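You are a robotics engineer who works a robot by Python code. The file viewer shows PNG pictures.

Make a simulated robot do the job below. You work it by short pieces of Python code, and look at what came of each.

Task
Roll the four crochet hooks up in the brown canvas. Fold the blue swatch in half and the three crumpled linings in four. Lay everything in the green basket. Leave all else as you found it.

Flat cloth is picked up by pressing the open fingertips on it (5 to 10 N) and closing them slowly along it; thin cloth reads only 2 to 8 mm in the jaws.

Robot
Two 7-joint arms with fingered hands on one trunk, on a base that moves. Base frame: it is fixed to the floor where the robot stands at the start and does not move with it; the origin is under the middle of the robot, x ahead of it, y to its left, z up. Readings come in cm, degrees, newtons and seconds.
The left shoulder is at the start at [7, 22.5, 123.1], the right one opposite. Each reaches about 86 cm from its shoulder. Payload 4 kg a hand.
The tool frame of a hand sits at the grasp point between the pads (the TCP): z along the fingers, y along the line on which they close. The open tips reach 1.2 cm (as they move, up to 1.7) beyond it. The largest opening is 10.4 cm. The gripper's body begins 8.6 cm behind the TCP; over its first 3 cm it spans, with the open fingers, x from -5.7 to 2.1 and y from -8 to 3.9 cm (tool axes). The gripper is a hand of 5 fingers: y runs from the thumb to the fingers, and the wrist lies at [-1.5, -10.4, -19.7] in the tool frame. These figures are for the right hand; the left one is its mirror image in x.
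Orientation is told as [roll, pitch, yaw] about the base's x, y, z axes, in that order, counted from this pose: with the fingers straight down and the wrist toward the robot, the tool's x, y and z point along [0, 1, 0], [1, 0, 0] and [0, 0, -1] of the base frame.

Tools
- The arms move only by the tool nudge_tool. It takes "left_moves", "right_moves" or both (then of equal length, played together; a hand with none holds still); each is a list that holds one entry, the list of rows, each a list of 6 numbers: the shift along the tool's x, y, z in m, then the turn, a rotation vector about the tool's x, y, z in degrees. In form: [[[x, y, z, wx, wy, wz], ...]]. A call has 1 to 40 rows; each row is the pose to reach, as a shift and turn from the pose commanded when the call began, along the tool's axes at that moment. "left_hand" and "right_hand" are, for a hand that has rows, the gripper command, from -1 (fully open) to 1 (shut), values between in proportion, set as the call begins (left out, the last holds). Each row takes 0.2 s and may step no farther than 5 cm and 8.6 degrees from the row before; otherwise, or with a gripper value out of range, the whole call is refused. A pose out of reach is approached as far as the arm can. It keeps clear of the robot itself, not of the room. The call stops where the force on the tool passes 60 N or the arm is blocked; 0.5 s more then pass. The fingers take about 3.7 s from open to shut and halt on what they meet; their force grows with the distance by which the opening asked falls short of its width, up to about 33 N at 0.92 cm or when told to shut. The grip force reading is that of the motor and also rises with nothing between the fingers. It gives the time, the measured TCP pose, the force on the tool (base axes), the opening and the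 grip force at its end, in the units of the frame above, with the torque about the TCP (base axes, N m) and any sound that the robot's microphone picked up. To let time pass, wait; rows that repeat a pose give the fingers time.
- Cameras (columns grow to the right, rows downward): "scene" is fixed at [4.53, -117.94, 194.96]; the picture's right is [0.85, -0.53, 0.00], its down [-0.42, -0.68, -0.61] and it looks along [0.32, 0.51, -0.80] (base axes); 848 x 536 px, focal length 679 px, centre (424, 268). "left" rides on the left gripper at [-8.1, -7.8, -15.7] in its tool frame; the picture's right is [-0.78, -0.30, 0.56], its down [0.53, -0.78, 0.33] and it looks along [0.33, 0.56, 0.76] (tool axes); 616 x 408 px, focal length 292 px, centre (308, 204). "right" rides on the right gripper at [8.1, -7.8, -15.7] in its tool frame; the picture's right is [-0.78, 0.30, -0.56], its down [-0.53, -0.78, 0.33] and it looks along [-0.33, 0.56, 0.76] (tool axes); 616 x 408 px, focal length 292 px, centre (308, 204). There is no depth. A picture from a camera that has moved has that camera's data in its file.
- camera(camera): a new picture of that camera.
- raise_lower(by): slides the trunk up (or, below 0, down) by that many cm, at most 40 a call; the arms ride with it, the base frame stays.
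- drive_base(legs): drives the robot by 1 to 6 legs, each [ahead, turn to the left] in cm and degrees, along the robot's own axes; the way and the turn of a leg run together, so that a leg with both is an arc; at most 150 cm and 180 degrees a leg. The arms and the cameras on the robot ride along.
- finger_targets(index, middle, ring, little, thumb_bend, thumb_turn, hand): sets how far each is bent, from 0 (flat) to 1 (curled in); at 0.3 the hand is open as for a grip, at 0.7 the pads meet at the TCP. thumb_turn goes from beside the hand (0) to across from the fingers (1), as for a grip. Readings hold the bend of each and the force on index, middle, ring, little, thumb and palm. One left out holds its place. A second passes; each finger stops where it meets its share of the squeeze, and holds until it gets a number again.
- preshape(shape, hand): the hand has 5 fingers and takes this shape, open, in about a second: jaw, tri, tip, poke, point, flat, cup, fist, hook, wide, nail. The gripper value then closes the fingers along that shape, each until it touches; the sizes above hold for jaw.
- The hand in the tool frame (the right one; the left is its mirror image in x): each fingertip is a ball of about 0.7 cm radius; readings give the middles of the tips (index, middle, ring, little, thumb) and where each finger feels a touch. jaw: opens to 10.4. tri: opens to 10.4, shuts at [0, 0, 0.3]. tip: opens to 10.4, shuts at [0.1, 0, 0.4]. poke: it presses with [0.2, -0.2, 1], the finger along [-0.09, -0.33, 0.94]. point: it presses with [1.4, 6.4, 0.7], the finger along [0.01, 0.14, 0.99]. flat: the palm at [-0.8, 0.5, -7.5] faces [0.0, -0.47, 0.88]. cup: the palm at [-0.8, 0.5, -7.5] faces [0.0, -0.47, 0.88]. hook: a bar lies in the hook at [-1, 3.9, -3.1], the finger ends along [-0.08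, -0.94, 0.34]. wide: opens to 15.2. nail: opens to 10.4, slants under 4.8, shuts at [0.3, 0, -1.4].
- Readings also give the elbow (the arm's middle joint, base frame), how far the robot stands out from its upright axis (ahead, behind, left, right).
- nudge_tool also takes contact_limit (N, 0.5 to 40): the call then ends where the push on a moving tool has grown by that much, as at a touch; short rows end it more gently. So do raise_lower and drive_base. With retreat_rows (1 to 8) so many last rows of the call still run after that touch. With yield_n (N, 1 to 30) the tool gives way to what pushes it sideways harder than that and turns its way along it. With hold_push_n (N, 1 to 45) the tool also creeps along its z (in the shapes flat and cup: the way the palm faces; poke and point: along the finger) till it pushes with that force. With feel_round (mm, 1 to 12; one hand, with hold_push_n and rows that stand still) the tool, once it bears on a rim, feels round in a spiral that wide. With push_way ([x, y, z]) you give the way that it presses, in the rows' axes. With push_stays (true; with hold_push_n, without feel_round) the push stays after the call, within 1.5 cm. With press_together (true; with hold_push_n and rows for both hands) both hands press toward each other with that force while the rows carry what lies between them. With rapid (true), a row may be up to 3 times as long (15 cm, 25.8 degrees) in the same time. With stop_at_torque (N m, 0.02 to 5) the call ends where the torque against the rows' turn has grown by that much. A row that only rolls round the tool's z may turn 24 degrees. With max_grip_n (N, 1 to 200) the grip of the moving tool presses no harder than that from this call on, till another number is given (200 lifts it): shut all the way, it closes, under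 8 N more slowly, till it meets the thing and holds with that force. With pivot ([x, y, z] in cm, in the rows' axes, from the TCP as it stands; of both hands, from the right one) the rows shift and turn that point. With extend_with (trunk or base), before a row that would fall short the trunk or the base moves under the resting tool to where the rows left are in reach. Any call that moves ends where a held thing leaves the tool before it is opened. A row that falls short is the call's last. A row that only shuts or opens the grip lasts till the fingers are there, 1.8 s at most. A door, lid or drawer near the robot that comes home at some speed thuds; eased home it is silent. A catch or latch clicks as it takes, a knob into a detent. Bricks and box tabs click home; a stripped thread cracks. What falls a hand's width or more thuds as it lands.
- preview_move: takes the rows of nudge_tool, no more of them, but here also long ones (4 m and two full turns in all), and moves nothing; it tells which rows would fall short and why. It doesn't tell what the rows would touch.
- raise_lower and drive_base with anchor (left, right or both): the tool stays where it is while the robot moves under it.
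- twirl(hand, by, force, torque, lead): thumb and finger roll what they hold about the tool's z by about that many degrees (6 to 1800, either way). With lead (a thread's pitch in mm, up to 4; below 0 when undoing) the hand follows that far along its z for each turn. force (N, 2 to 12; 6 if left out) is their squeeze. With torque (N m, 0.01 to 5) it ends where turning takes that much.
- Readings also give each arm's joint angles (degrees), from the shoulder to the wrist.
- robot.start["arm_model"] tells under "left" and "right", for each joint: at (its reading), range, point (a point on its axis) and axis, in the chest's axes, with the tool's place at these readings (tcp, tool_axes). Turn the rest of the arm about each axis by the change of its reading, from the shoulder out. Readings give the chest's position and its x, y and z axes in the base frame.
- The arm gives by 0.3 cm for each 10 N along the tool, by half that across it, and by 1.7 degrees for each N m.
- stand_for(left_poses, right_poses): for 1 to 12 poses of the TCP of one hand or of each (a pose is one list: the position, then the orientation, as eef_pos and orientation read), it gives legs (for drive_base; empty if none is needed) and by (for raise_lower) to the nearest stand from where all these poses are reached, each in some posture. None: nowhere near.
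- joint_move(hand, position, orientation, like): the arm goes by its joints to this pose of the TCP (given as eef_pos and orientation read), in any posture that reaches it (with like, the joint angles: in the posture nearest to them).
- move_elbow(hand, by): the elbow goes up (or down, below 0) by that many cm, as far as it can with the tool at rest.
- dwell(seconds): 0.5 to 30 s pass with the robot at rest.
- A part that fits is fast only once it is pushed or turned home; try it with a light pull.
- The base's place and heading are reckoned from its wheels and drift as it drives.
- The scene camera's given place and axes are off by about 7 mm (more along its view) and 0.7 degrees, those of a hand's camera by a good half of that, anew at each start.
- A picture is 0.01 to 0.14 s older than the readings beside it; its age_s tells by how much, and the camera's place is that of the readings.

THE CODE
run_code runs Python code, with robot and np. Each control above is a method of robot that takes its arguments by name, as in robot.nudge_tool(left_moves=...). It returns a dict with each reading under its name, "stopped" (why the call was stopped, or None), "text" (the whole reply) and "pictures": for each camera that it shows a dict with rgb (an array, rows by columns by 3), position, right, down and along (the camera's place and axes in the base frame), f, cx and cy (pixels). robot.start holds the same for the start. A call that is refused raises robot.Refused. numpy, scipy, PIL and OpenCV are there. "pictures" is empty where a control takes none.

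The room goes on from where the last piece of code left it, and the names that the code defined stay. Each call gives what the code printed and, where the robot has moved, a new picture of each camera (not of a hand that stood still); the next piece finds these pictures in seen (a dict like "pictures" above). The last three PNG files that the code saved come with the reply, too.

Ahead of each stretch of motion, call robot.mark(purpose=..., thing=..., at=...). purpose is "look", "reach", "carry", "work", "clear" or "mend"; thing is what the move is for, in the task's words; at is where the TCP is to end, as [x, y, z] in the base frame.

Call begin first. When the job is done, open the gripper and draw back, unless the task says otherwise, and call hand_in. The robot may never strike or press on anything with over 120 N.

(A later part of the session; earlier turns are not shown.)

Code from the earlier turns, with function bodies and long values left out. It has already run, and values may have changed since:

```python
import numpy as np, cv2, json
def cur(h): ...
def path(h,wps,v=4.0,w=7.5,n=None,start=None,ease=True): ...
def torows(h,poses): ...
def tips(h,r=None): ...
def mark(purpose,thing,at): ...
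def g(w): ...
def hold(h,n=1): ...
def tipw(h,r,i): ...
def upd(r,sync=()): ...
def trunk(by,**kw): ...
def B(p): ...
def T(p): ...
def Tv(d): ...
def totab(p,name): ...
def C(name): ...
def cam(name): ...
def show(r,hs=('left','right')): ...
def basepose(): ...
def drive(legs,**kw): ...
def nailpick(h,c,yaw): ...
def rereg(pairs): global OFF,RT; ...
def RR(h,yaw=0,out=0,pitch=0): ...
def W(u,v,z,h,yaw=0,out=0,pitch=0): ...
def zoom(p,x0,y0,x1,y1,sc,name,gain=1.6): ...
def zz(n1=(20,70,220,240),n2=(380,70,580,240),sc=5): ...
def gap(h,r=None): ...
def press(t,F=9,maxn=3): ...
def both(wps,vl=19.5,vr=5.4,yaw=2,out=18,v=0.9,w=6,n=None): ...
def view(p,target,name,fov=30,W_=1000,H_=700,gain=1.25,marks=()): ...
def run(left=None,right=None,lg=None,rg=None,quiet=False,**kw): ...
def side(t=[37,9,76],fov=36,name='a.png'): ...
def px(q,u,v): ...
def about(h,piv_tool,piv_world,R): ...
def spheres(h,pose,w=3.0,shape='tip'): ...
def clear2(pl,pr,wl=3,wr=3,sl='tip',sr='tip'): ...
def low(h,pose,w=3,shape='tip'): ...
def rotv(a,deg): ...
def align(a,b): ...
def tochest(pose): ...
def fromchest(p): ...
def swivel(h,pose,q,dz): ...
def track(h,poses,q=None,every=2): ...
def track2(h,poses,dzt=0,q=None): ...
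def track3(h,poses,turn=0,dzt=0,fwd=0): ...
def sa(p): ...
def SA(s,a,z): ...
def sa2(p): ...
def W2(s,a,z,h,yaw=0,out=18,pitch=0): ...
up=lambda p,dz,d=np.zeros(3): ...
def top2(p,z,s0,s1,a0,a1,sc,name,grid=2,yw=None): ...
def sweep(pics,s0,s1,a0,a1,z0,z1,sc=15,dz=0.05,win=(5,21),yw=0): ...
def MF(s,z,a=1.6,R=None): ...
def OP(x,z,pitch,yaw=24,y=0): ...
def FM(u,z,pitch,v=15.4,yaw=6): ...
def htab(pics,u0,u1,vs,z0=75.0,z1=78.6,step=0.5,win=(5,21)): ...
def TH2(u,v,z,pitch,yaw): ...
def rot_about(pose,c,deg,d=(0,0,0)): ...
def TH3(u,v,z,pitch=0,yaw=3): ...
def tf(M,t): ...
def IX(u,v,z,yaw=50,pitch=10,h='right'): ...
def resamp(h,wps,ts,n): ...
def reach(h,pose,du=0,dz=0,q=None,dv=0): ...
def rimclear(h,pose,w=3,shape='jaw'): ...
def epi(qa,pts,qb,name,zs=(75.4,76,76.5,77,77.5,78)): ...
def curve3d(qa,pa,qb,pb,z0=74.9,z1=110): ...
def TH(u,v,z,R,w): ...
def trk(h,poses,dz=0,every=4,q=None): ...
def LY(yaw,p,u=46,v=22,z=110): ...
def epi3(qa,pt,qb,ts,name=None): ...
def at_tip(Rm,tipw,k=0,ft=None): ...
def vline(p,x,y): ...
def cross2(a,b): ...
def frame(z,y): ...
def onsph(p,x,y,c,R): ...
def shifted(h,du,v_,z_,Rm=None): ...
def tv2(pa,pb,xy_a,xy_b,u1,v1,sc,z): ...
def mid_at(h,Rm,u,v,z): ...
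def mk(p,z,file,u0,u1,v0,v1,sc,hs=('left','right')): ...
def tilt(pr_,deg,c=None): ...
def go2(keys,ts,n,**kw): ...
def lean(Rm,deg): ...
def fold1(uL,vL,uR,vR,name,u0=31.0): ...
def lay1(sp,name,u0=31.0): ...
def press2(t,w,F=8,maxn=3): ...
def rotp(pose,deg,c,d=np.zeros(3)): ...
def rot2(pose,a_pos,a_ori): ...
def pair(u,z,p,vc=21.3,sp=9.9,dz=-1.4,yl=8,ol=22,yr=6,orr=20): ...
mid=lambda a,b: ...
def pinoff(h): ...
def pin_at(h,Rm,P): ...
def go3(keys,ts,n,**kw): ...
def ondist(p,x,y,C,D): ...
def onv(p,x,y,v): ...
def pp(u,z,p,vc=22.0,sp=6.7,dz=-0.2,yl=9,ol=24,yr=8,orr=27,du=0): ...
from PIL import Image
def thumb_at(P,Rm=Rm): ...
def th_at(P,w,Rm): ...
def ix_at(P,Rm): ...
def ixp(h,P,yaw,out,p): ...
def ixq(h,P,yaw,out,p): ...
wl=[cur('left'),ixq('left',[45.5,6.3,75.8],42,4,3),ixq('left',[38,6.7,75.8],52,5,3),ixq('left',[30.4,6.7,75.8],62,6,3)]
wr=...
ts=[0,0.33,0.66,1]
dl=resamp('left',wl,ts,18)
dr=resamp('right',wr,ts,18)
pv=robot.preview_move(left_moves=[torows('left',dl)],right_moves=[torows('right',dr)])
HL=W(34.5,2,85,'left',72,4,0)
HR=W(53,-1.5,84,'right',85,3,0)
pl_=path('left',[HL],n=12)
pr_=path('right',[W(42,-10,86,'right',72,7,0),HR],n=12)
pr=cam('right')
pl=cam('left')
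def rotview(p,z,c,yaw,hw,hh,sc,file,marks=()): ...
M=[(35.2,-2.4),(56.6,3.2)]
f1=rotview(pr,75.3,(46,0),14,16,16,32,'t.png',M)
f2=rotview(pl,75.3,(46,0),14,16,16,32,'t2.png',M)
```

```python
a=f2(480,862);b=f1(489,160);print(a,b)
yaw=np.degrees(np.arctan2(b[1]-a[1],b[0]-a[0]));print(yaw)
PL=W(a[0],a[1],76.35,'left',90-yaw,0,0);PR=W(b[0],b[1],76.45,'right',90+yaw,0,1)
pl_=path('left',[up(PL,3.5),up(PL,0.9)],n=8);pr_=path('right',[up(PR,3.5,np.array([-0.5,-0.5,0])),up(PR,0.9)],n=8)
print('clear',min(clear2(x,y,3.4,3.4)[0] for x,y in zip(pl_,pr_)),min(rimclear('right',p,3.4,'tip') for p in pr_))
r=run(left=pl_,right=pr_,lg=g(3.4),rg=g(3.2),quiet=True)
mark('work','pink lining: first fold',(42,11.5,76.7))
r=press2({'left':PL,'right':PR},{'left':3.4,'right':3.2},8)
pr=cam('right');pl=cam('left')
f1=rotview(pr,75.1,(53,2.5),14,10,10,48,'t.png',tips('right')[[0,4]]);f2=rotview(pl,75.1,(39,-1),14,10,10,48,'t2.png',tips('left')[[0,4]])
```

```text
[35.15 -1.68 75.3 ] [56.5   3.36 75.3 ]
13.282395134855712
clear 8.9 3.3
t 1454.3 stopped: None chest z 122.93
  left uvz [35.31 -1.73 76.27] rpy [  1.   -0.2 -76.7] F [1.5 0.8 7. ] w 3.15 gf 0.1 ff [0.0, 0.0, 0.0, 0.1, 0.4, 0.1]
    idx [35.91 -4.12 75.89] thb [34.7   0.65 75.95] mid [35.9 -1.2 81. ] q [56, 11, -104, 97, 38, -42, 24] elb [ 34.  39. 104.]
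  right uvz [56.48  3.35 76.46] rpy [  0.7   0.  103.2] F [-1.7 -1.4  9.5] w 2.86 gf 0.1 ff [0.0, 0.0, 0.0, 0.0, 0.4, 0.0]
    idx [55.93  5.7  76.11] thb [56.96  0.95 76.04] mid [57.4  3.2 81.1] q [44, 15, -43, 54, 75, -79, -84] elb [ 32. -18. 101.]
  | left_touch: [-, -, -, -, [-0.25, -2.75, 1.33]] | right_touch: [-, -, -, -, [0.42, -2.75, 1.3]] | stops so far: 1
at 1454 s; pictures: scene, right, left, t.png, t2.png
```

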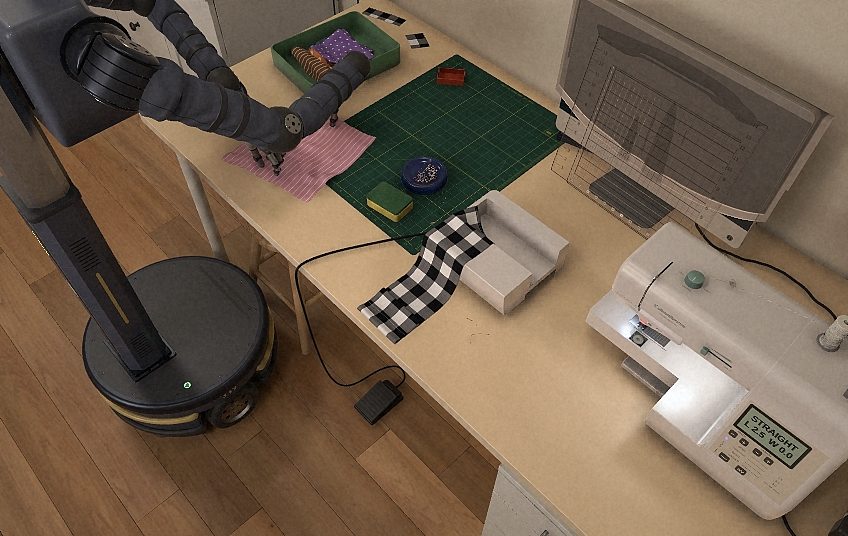

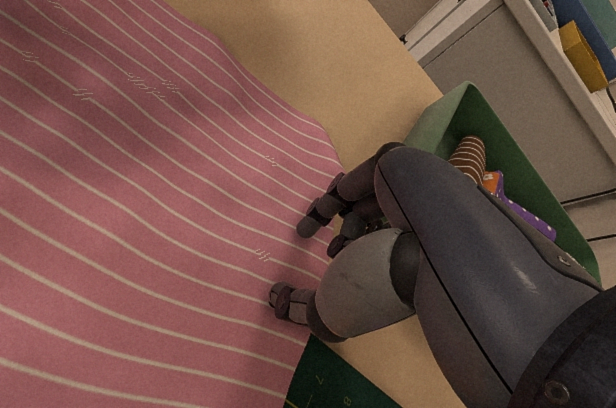

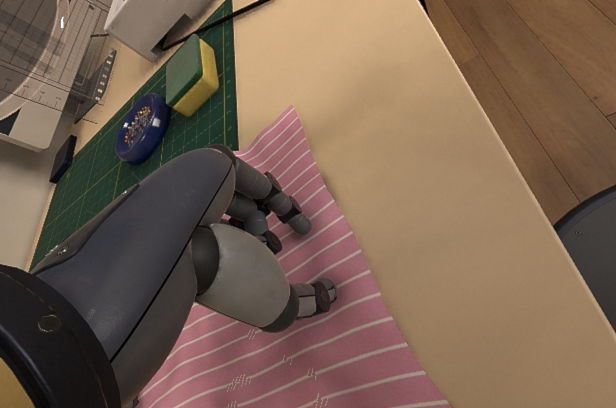

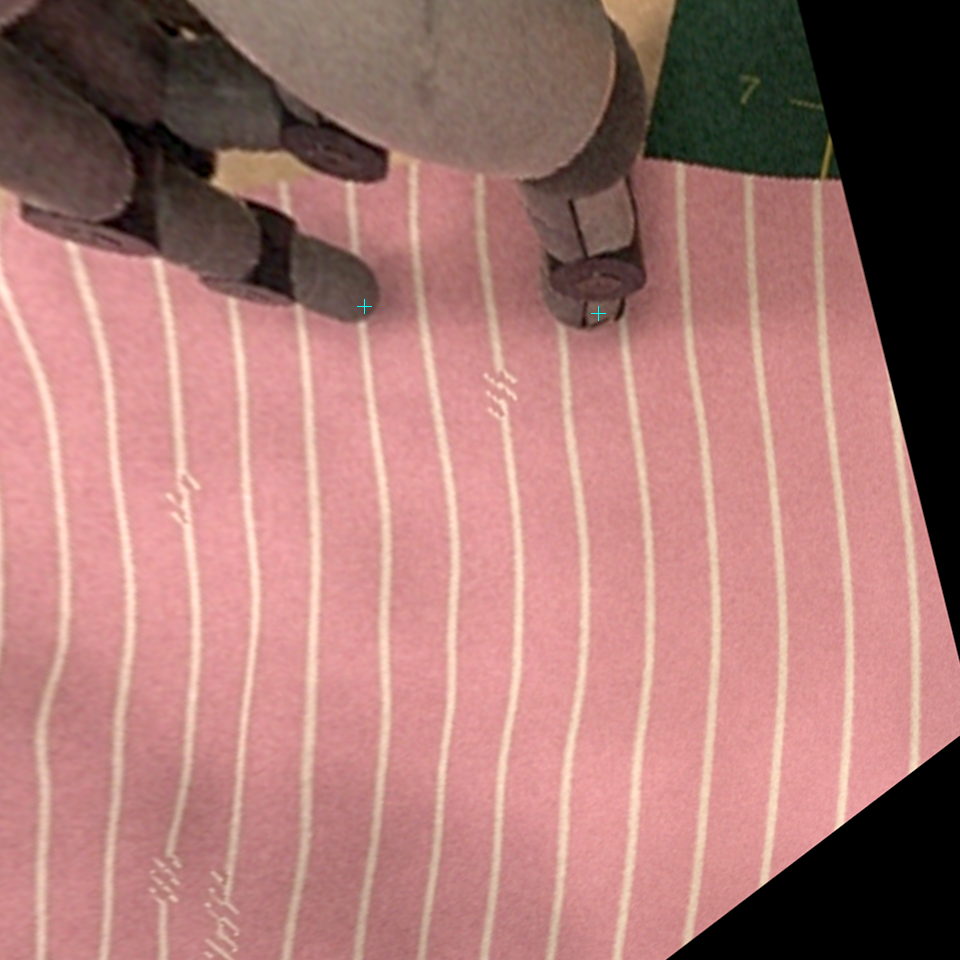

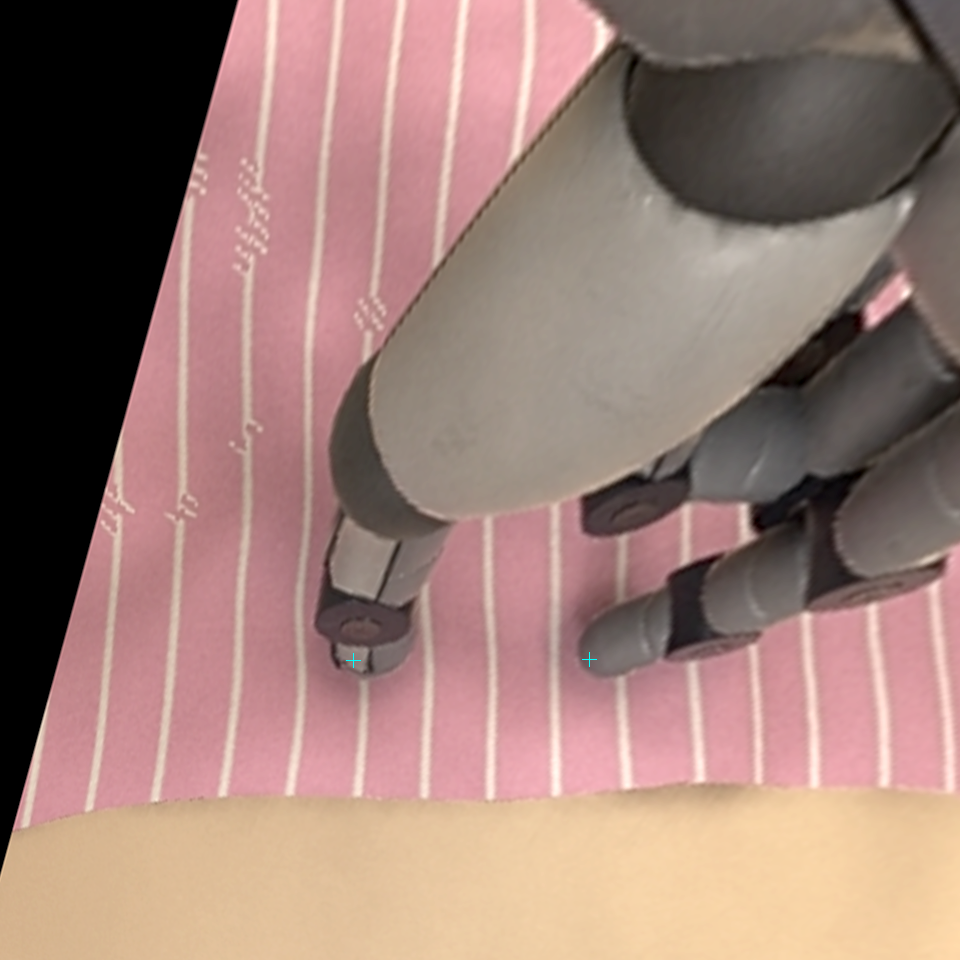

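```python
d=np.array([-0.6,1.0,0])
L=cur('left');Rr=cur('right')
r=run(left=[up(L,0,d*k/3) for k in (1,2,3,3,3)],right=[up(Rr,-0.05*k,d*k/3) for k in (1,2,3,3,3)],hold_push_n=8)
r=run(left=hold('left',13),right=hold('right',13),lg=1,rg=1,hold_push_n=7,max_grip_n=7.9)
pr=cam('right');pl=cam('left')
vr=view(pr,cur('right')[0],'vr.png',fov=45,W_=1000,H_=750);vl=view(pl,cur('left')[0],'vl.png',fov=45,W_=1000,H_=750)
```

```text
t 1455.8 stopped: None chest z 122.93
  left uvz [34.76 -0.89 76.19] rpy [  1.   -0.2 -76.8] F [1.  1.3 6.9] w 3.59 gf 5.3 ff [0.1, 0.0, 0.0, 0.0, 0.1, 0.1]
    idx [35.24 -3.11 75.84] thb [34.24  1.36 76.  ] mid [35.4 -0.4 81. ] q [56, 13, -104, 99, 37, -42, 25] elb [ 34.  40. 104.]
  right uvz [55.97  4.26 76.23] rpy [ 6.000e-01 -1.000e-01  1.032e+02] F [-0.3 -3.1  7.7] w 3.43 gf 4.6 ff [0.0, 0.0, 0.0, 0.1, 0.0, 0.0]
    idx [55.49  6.58 75.96] thb [56.56  1.94 75.91] mid [56.9  4.1 80.9] q [43, 14, -43, 55, 74, -79, -83] elb [ 32. -18. 100.]
  | stops so far: 1
t 1458.7 stopped: None chest z 122.93
  left uvz [34.69 -0.75 76.12] rpy [  0.9  -0.1 -76.7] F [-0.3  3.1  7.3] w 1.01 gf 7.7 ff [0.1, 0.0, 0.1, 0.0, 1.9, 0.0]
    idx [34.66 -1.47 75.89] thb [3.441e+01 1.000e-02 7.588e+01] mid [35.4 -0.4 82.1] q [56, 13, -104, 99, 37, -42, 24] elb [ 34.  40. 104.]
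  right uvz [55.92  4.32 76.17] rpy [  0.7  -0.4 103.2] F [-1.5 -1.3  6.5] w 1.06 gf 8.0 ff [0.0, 0.1, 0.0, 0.0, 0.0, 0.0]
    idx [55.65  4.99 75.96] thb [56.13  3.51 75.94] mid [56.8  4.3 82. ] q [43, 14, -43, 55, 74, -79, -83] elb [ 32. -18. 100.]
  | left_touch: [-, -, -, -, [-0.44, -1.14, 1.11]] | stops so far: 1
at 1459 s; pictures: scene, right, left, vr.png, vl.png
```

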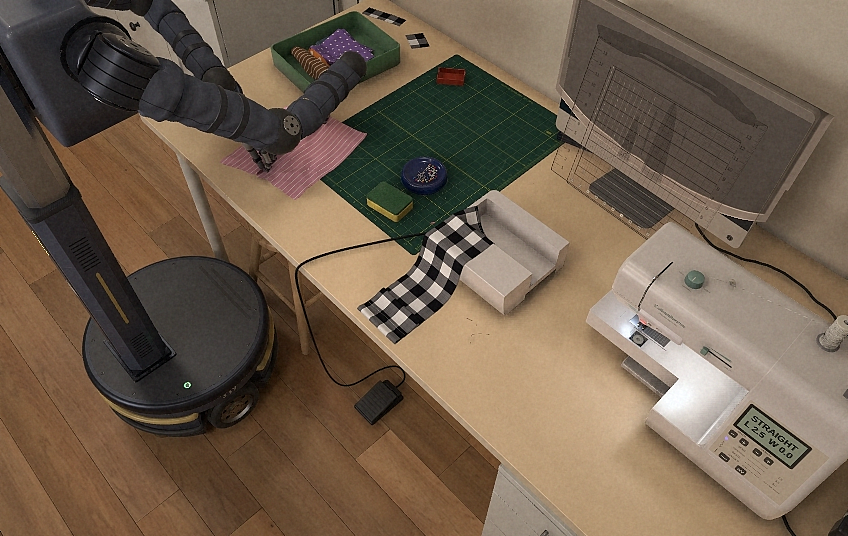

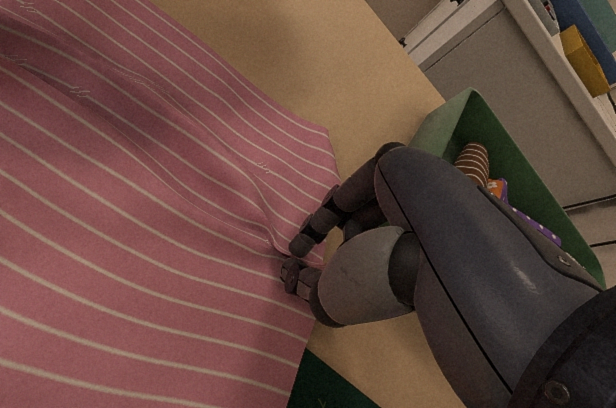

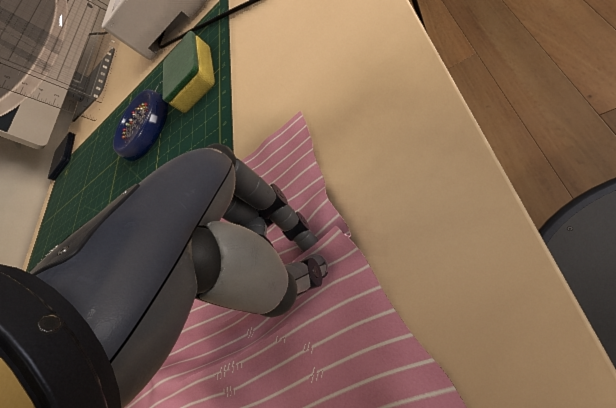

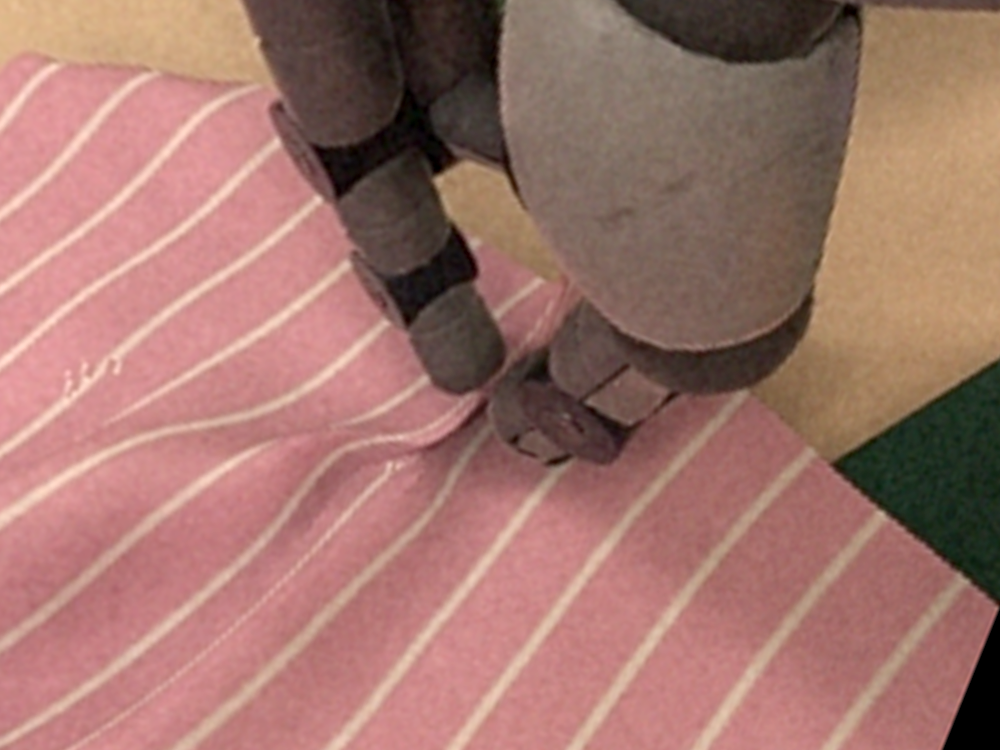

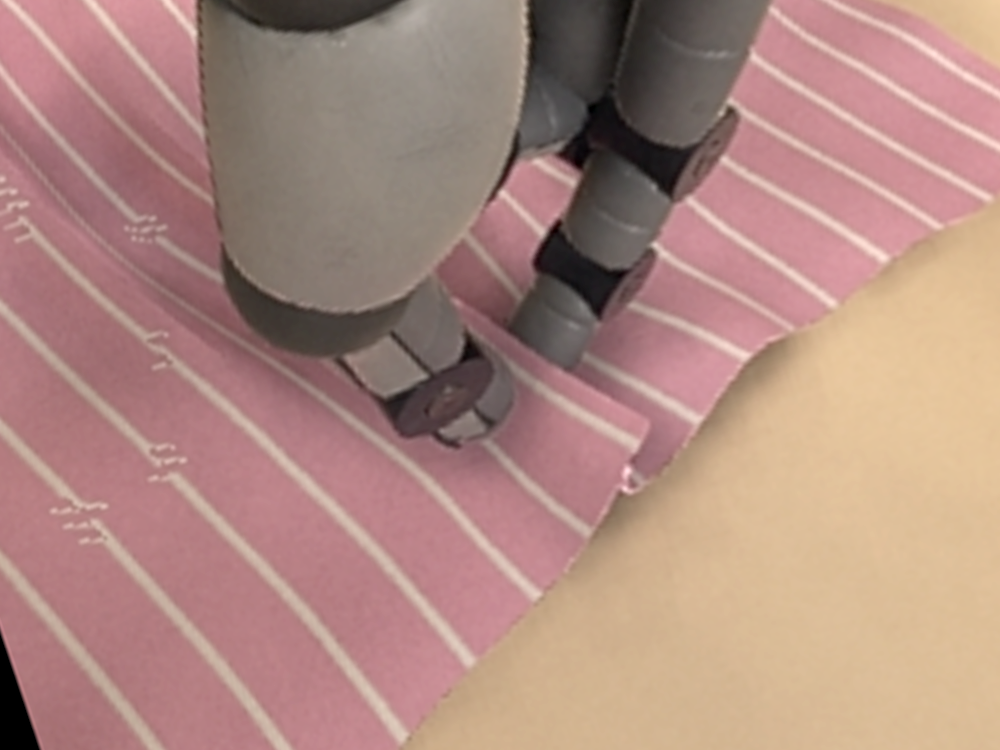

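```python
L=cur('left');Rr=cur('right');sp=np.linalg.norm(L[0][:2]-Rr[0][:2]);print(sp)
r=run(left=hold('left',2),right=hold('right',2),lg=1,rg=1,max_grip_n=15)
u0=31.0
d2=np.array([np.cos(np.radians(6.5)),np.sin(np.radians(6.5))])*(sp-0.1)
wl=[L,up(L,4,np.array([-0.5,0.5,0])),W(31.5,10,88.5,'left',83.5,0,0),W(u0,26,91.5,'left',90,0,0)]
wr=[Rr,up(Rr,4,np.array([-0.5,0.5,0])),W(31.5+d2[0],10+d2[1],88.5,'right',96.5,0,0),W(u0+sp-0.1,26,91.5,'right',90,0,0)]
ts=[0,0.25,0.62,1]
pl_=resamp('left',wl,ts,18);pr_=resamp('right',wr,ts,18)
print(min(rimclear('right',p,0,'tip') for p in pr_),[round(np.linalg.norm(a[0]-b[0]),2) for a,b in zip(pl_,pr_)])
r=run(left=pl_,right=pr_,lg=1,rg=1,max_grip_n=15)
pr=cam('right');pl=cam('left');ps=cam('scene')
vs=view(ps,np.array([42,26,84]),'vs.png',fov=14,W_=1000,H_=750)
vl=view(pl,np.array([38,26,82]),'vl.png',fov=80,W_=1000,H_=750)
vr=view(pr,np.array([46,26,82]),'vr.png',fov=80,W_=1000,H_=750)
```

```text
21.925358140497565
t 1459.6 stopped: None chest z 122.93
  left uvz [34.77 -0.78 76.14] rpy [  1.   -0.2 -76.7] F [1.4 2.2 6.8] w 0.84 gf 14.9 ff [0.0, 0.0, 0.1, 0.1, 0.6, 0.1]
    idx [34.54 -1.45 75.95] thb [34.6  -0.08 75.91] mid [35.4 -0.4 82.1] q [56, 13, -104, 99, 37, -42, 24] elb [ 34.  40. 104.]
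  right uvz [55.97  4.38 76.2 ] rpy [  0.7  -0.5 103.2] F [-1.2  1.1  6.2] w 0.92 gf 15.2 ff [0.1, 0.0, 0.0, 0.0, 0.1, 0.0]
    idx [55.33  4.98 75.96] thb [55.95  3.48 76.02] mid [56.9  4.3 81.9] q [43, 14, -43, 55, 74, -79, -83] elb [ 32. -18. 100.]
  | left_touch: [-, -, -, -, [-0.43, -1.14, 1.11]] | stops so far: 1
2.2 [np.float64(21.92), np.float64(21.91), np.float64(21.91), np.float64(21.92), np.float64(21.92), np.float64(21.92), np.float64(21.9), np.float64(21.88), np.float64(21.85), np.float64(21.84), np.float64(21.82), np.float64(21.81), np.float64(21.81), np.float64(21.82), np.float64(21.82), np.float64(21.82), np.float64(21.82), np.float64(21.83)]
t 1463.8 stopped: None chest z 122.8
  left uvz [30.89 25.88 91.49] rpy [  0.6   0.3 -89.7] F [ 0.1 -0.  -0.8] w 0.73 gf 15.3 ff [0.0, 0.0, 0.1, 0.1, 0.1, 0.0]
    idx [30.62 25.34 91.11] thb [30.88 26.61 91.26] mid [31.6 26.  97.4] q [83, 68, -110, 136, 86, -40, -29] elb [ 20.  63. 121.]
  right uvz [52.79 25.93 91.36] rpy [ 0.  -0.1 90.1] F [-2.2 -0.8  0.8] w 0.9 gf 14.8 ff [0.0, 0.0, 0.1, 0.1, 0.0, 0.0]
    idx [52.31 26.66 91.11] thb [52.57 25.06 91.18] mid [53.6 25.7 97.3] q [53, -2, -52, 71, 62, -76, -36] elb [ 35.  -8. 104.]
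  | stops so far: 1
at 1464 s; pictures: scene, right, left, vs.png, vl.png, vr.png
```

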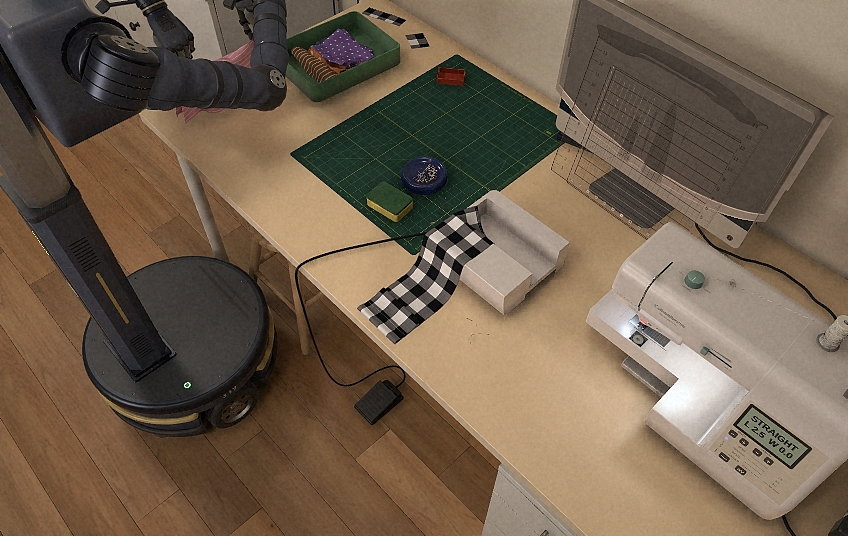

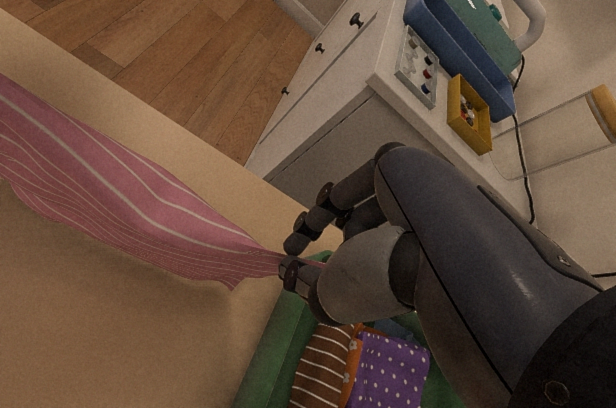

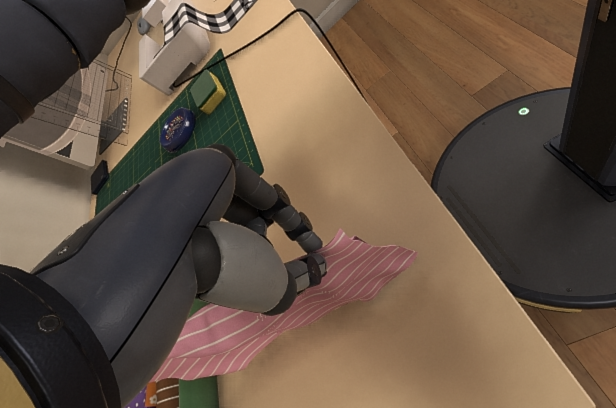

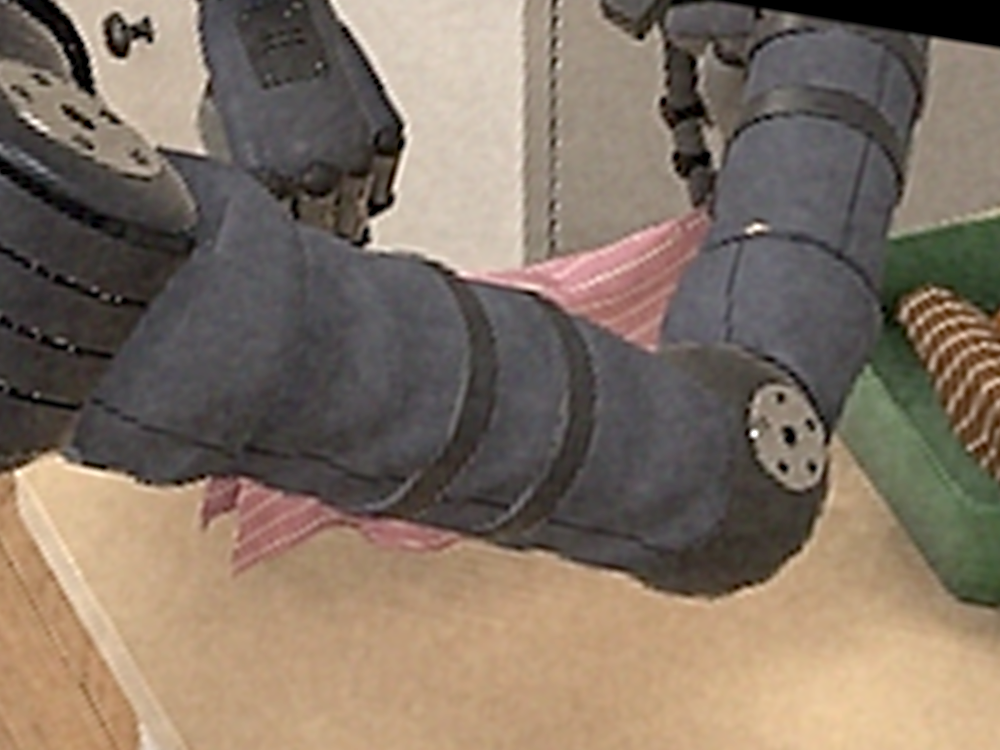

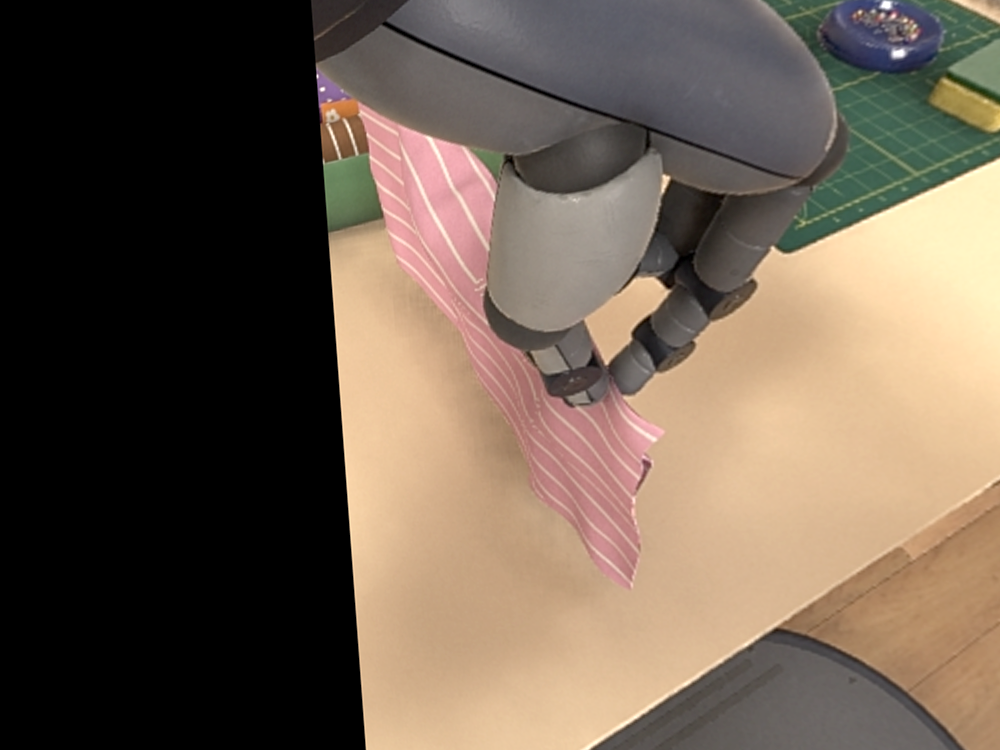

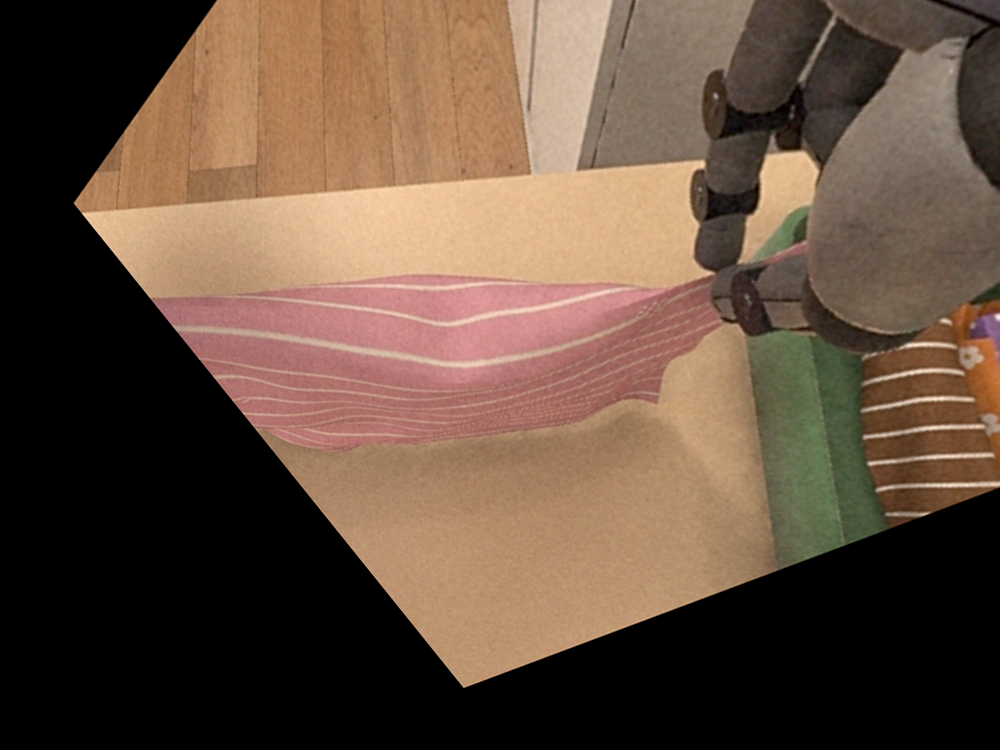

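```python
vl=view(pl,np.array([52,27,81]),'vl.png',fov=35,W_=900,H_=900,marks=[(55.8,26,79),(55.8,26,91),(55.8,26,85)])
vr=view(pr,np.array([54,26,80]),'vr.png',fov=30,W_=900,H_=700,marks=[(55.8,26,77.5)])
print(onv(vl,0,0,26))
```

```text
[-54.8  26.  138.6]
at 1464 s; pictures: vl.png, vr.png
```

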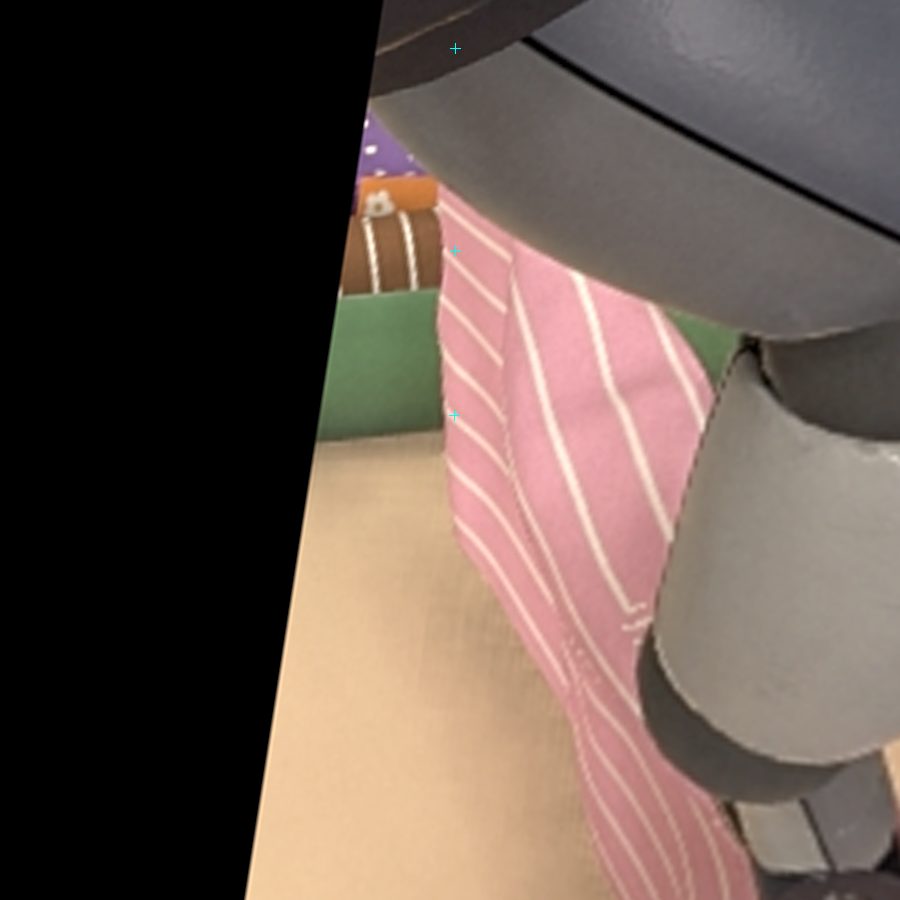

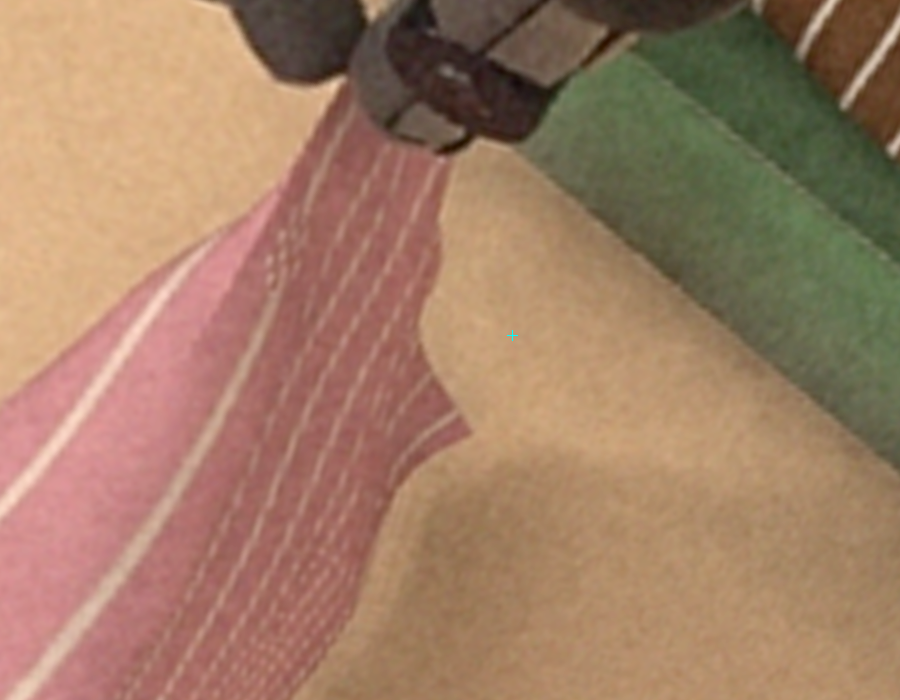

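```python
sp2=sp+0.35
K=[(24.5,89.7),(21,87.6),(16.5,83.8),(12.2,79.9),(9.2,77.3),(8,76.7)];ts=[0,0.14,0.33,0.56,0.78,0.93,1]
wl=[cur('left')]+[W(u0,v,z,'left',90,0,0) for v,z in K];wr=[cur('right')]+[W(u0+sp2,v,z,'right',90,0,0) for v,z in K]
pl_=resamp('left',wl,ts,22);pr_=resamp('right',wr,ts,22)
print(min(rimclear('right',p,1,'tip') for p in pr_))
mark('work','pink lining: first fold',(u0+sp2,8,76.7))
r=run(left=pl_,right=pr_)
pr=cam('right');pl=cam('left');ps=cam('scene')
mk(pr,75.3,'t.png',24,60,2,28,28);mk(pl,75.3,'t2.png',24,60,2,28,28);mk(ps,75.3,'t3.png',24,60,2,28,28)
```

```text
0.0
t 1469.5 stopped: None chest z 122.78
  left uvz [31.13  7.98 76.66] rpy [  0.8   0.1 -89.6] F [0.1 0.7 1.6] w 0.73 gf 15.5 ff [0.0, 0.0, 0.0, 0.1, 0.0, 0.1]
    idx [30.86  7.42 76.29] thb [31.12  8.7  76.43] mid [31.9  8.2 82.6] q [57, 28, -106, 112, 47, -37, 4] elb [ 32.  48. 106.]
  right uvz [53.22  7.96 76.56] rpy [-0.  -0.2 90.1] F [-0.6 -0.6  1.9] w 0.9 gf 15.5 ff [0.0, 0.0, 0.0, 0.0, 0.0, 0.0]
    idx [52.74  8.69 76.31] thb [53.    7.09 76.38] mid [54.1  7.8 82.5] q [37, 18, -48, 72, 70, -68, -60] elb [ 29. -20.  98.]
  | stops so far: 1
at 1470 s; pictures: scene, right, left, t.png, t2.png, t3.png
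```

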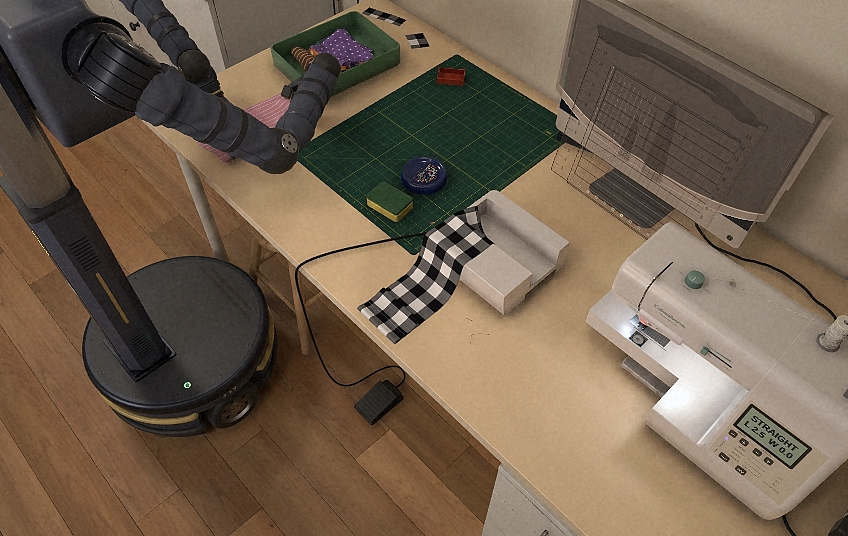

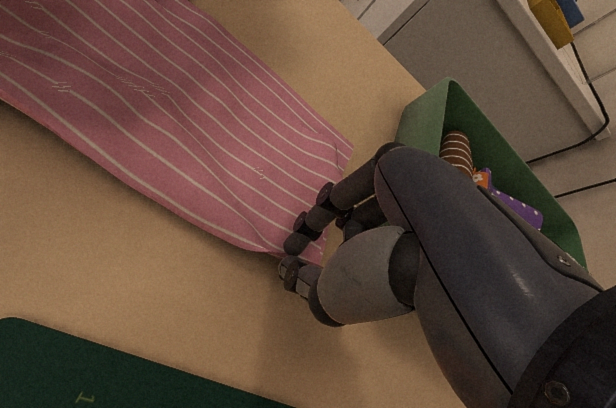

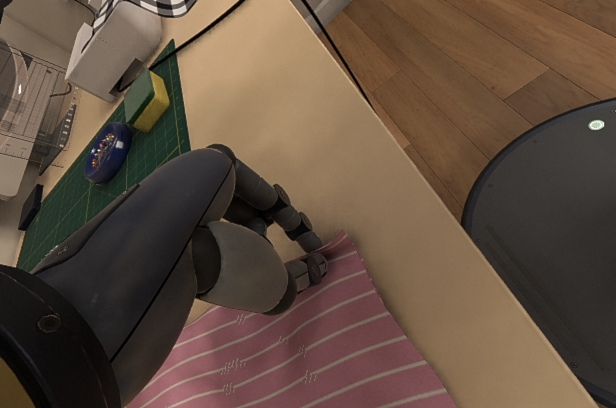

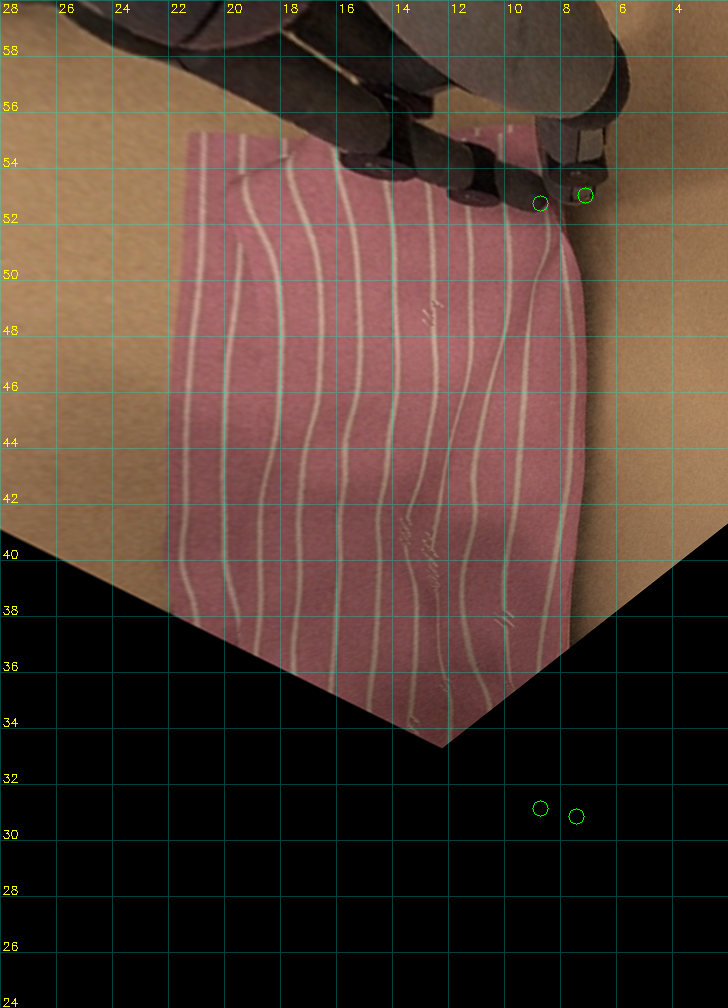

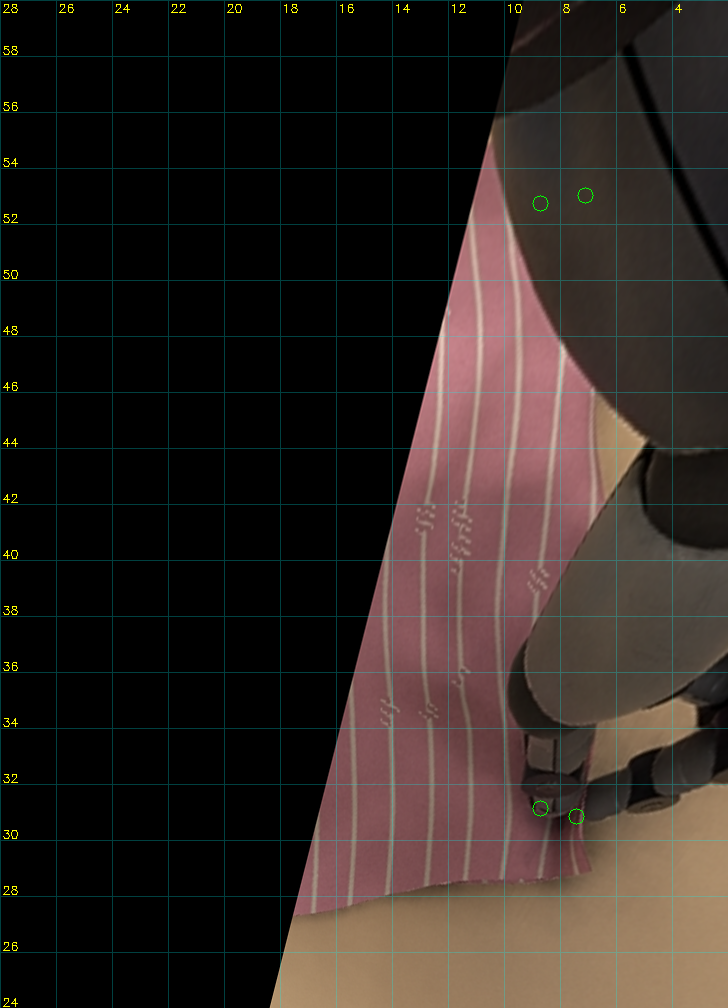

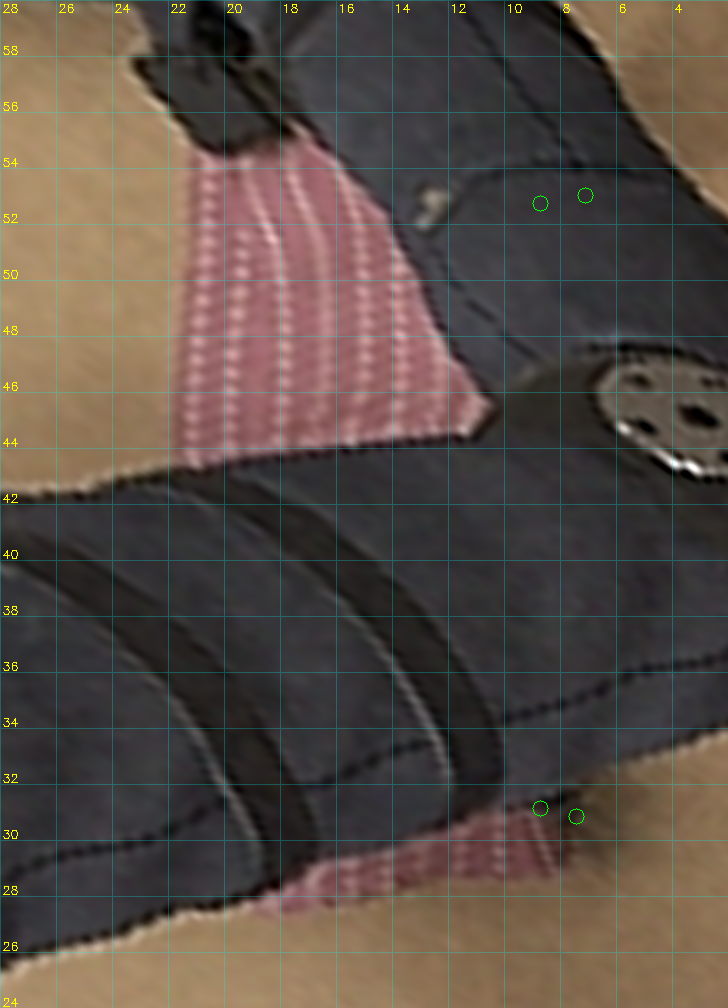

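```python
L=cur('left');Rr=cur('right')
HL=W(33,18,79.3,'left',90,0,0);HR=W(51,18,79.3,'right',90,0,0)
pl_=hold('left',4)+path('left',[up(L,3.2),up(HL,1.2,np.array([-1,-5,0])),HL],n=11)
pr_=hold('right',4)+path('right',[up(Rr,3.2),up(HR,1.2,np.array([1,-5,0])),HR],n=11)
print(min(clear2(a,b,3.2,3.2)[0] for a,b in zip(pl_,pr_)),min(rimclear('right',p,3.2,'tip') for p in pr_))
mark('reach','pink lining: open edge of the strip',HR[0])
r=run(left=pl_,right=pr_,lg=g(3.0),rg=g(3.0))
pr=cam('right');pl=cam('left');ps=cam('scene')
mk(pr,75.3,'t.png',24,60,2,28,28);mk(pl,75.3,'t2.png',24,60,2,28,28)
```

```text
7.4 0.4
t 1474.2 stopped: None chest z 122.88
  left uvz [33.07 17.98 79.27] rpy [  0.8   0.  -89.6] F [ 1.2 -0.2  0.8] w 3.3 gf 0.0 ff [0.1, 0.1, 0.0, 0.0, 0.0, 0.0]
    idx [33.11 15.74 78.89] thb [33.01 20.34 78.93] mid [33.9 18.4 84. ] q [67, 45, -112, 118, 62, -30, -12] elb [ 29.  56. 113.]
  right uvz [50.9  17.94 79.12] rpy [ 0.  -0.1 90.1] F [-0.2 -1.   1.5] w 2.97 gf 0.0 ff [0.1, 0.0, 0.0, 0.0, 0.0, 0.1]
    idx [51.02 20.18 78.72] thb [50.96 15.6  78.91] mid [51.7 17.6 83.9] q [39, 9, -52, 74, 62, -68, -48] elb [ 30. -14.  98.]
  | stops so far: 1
at 1474 s; pictures: scene, right, left, t.png, t2.png
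```

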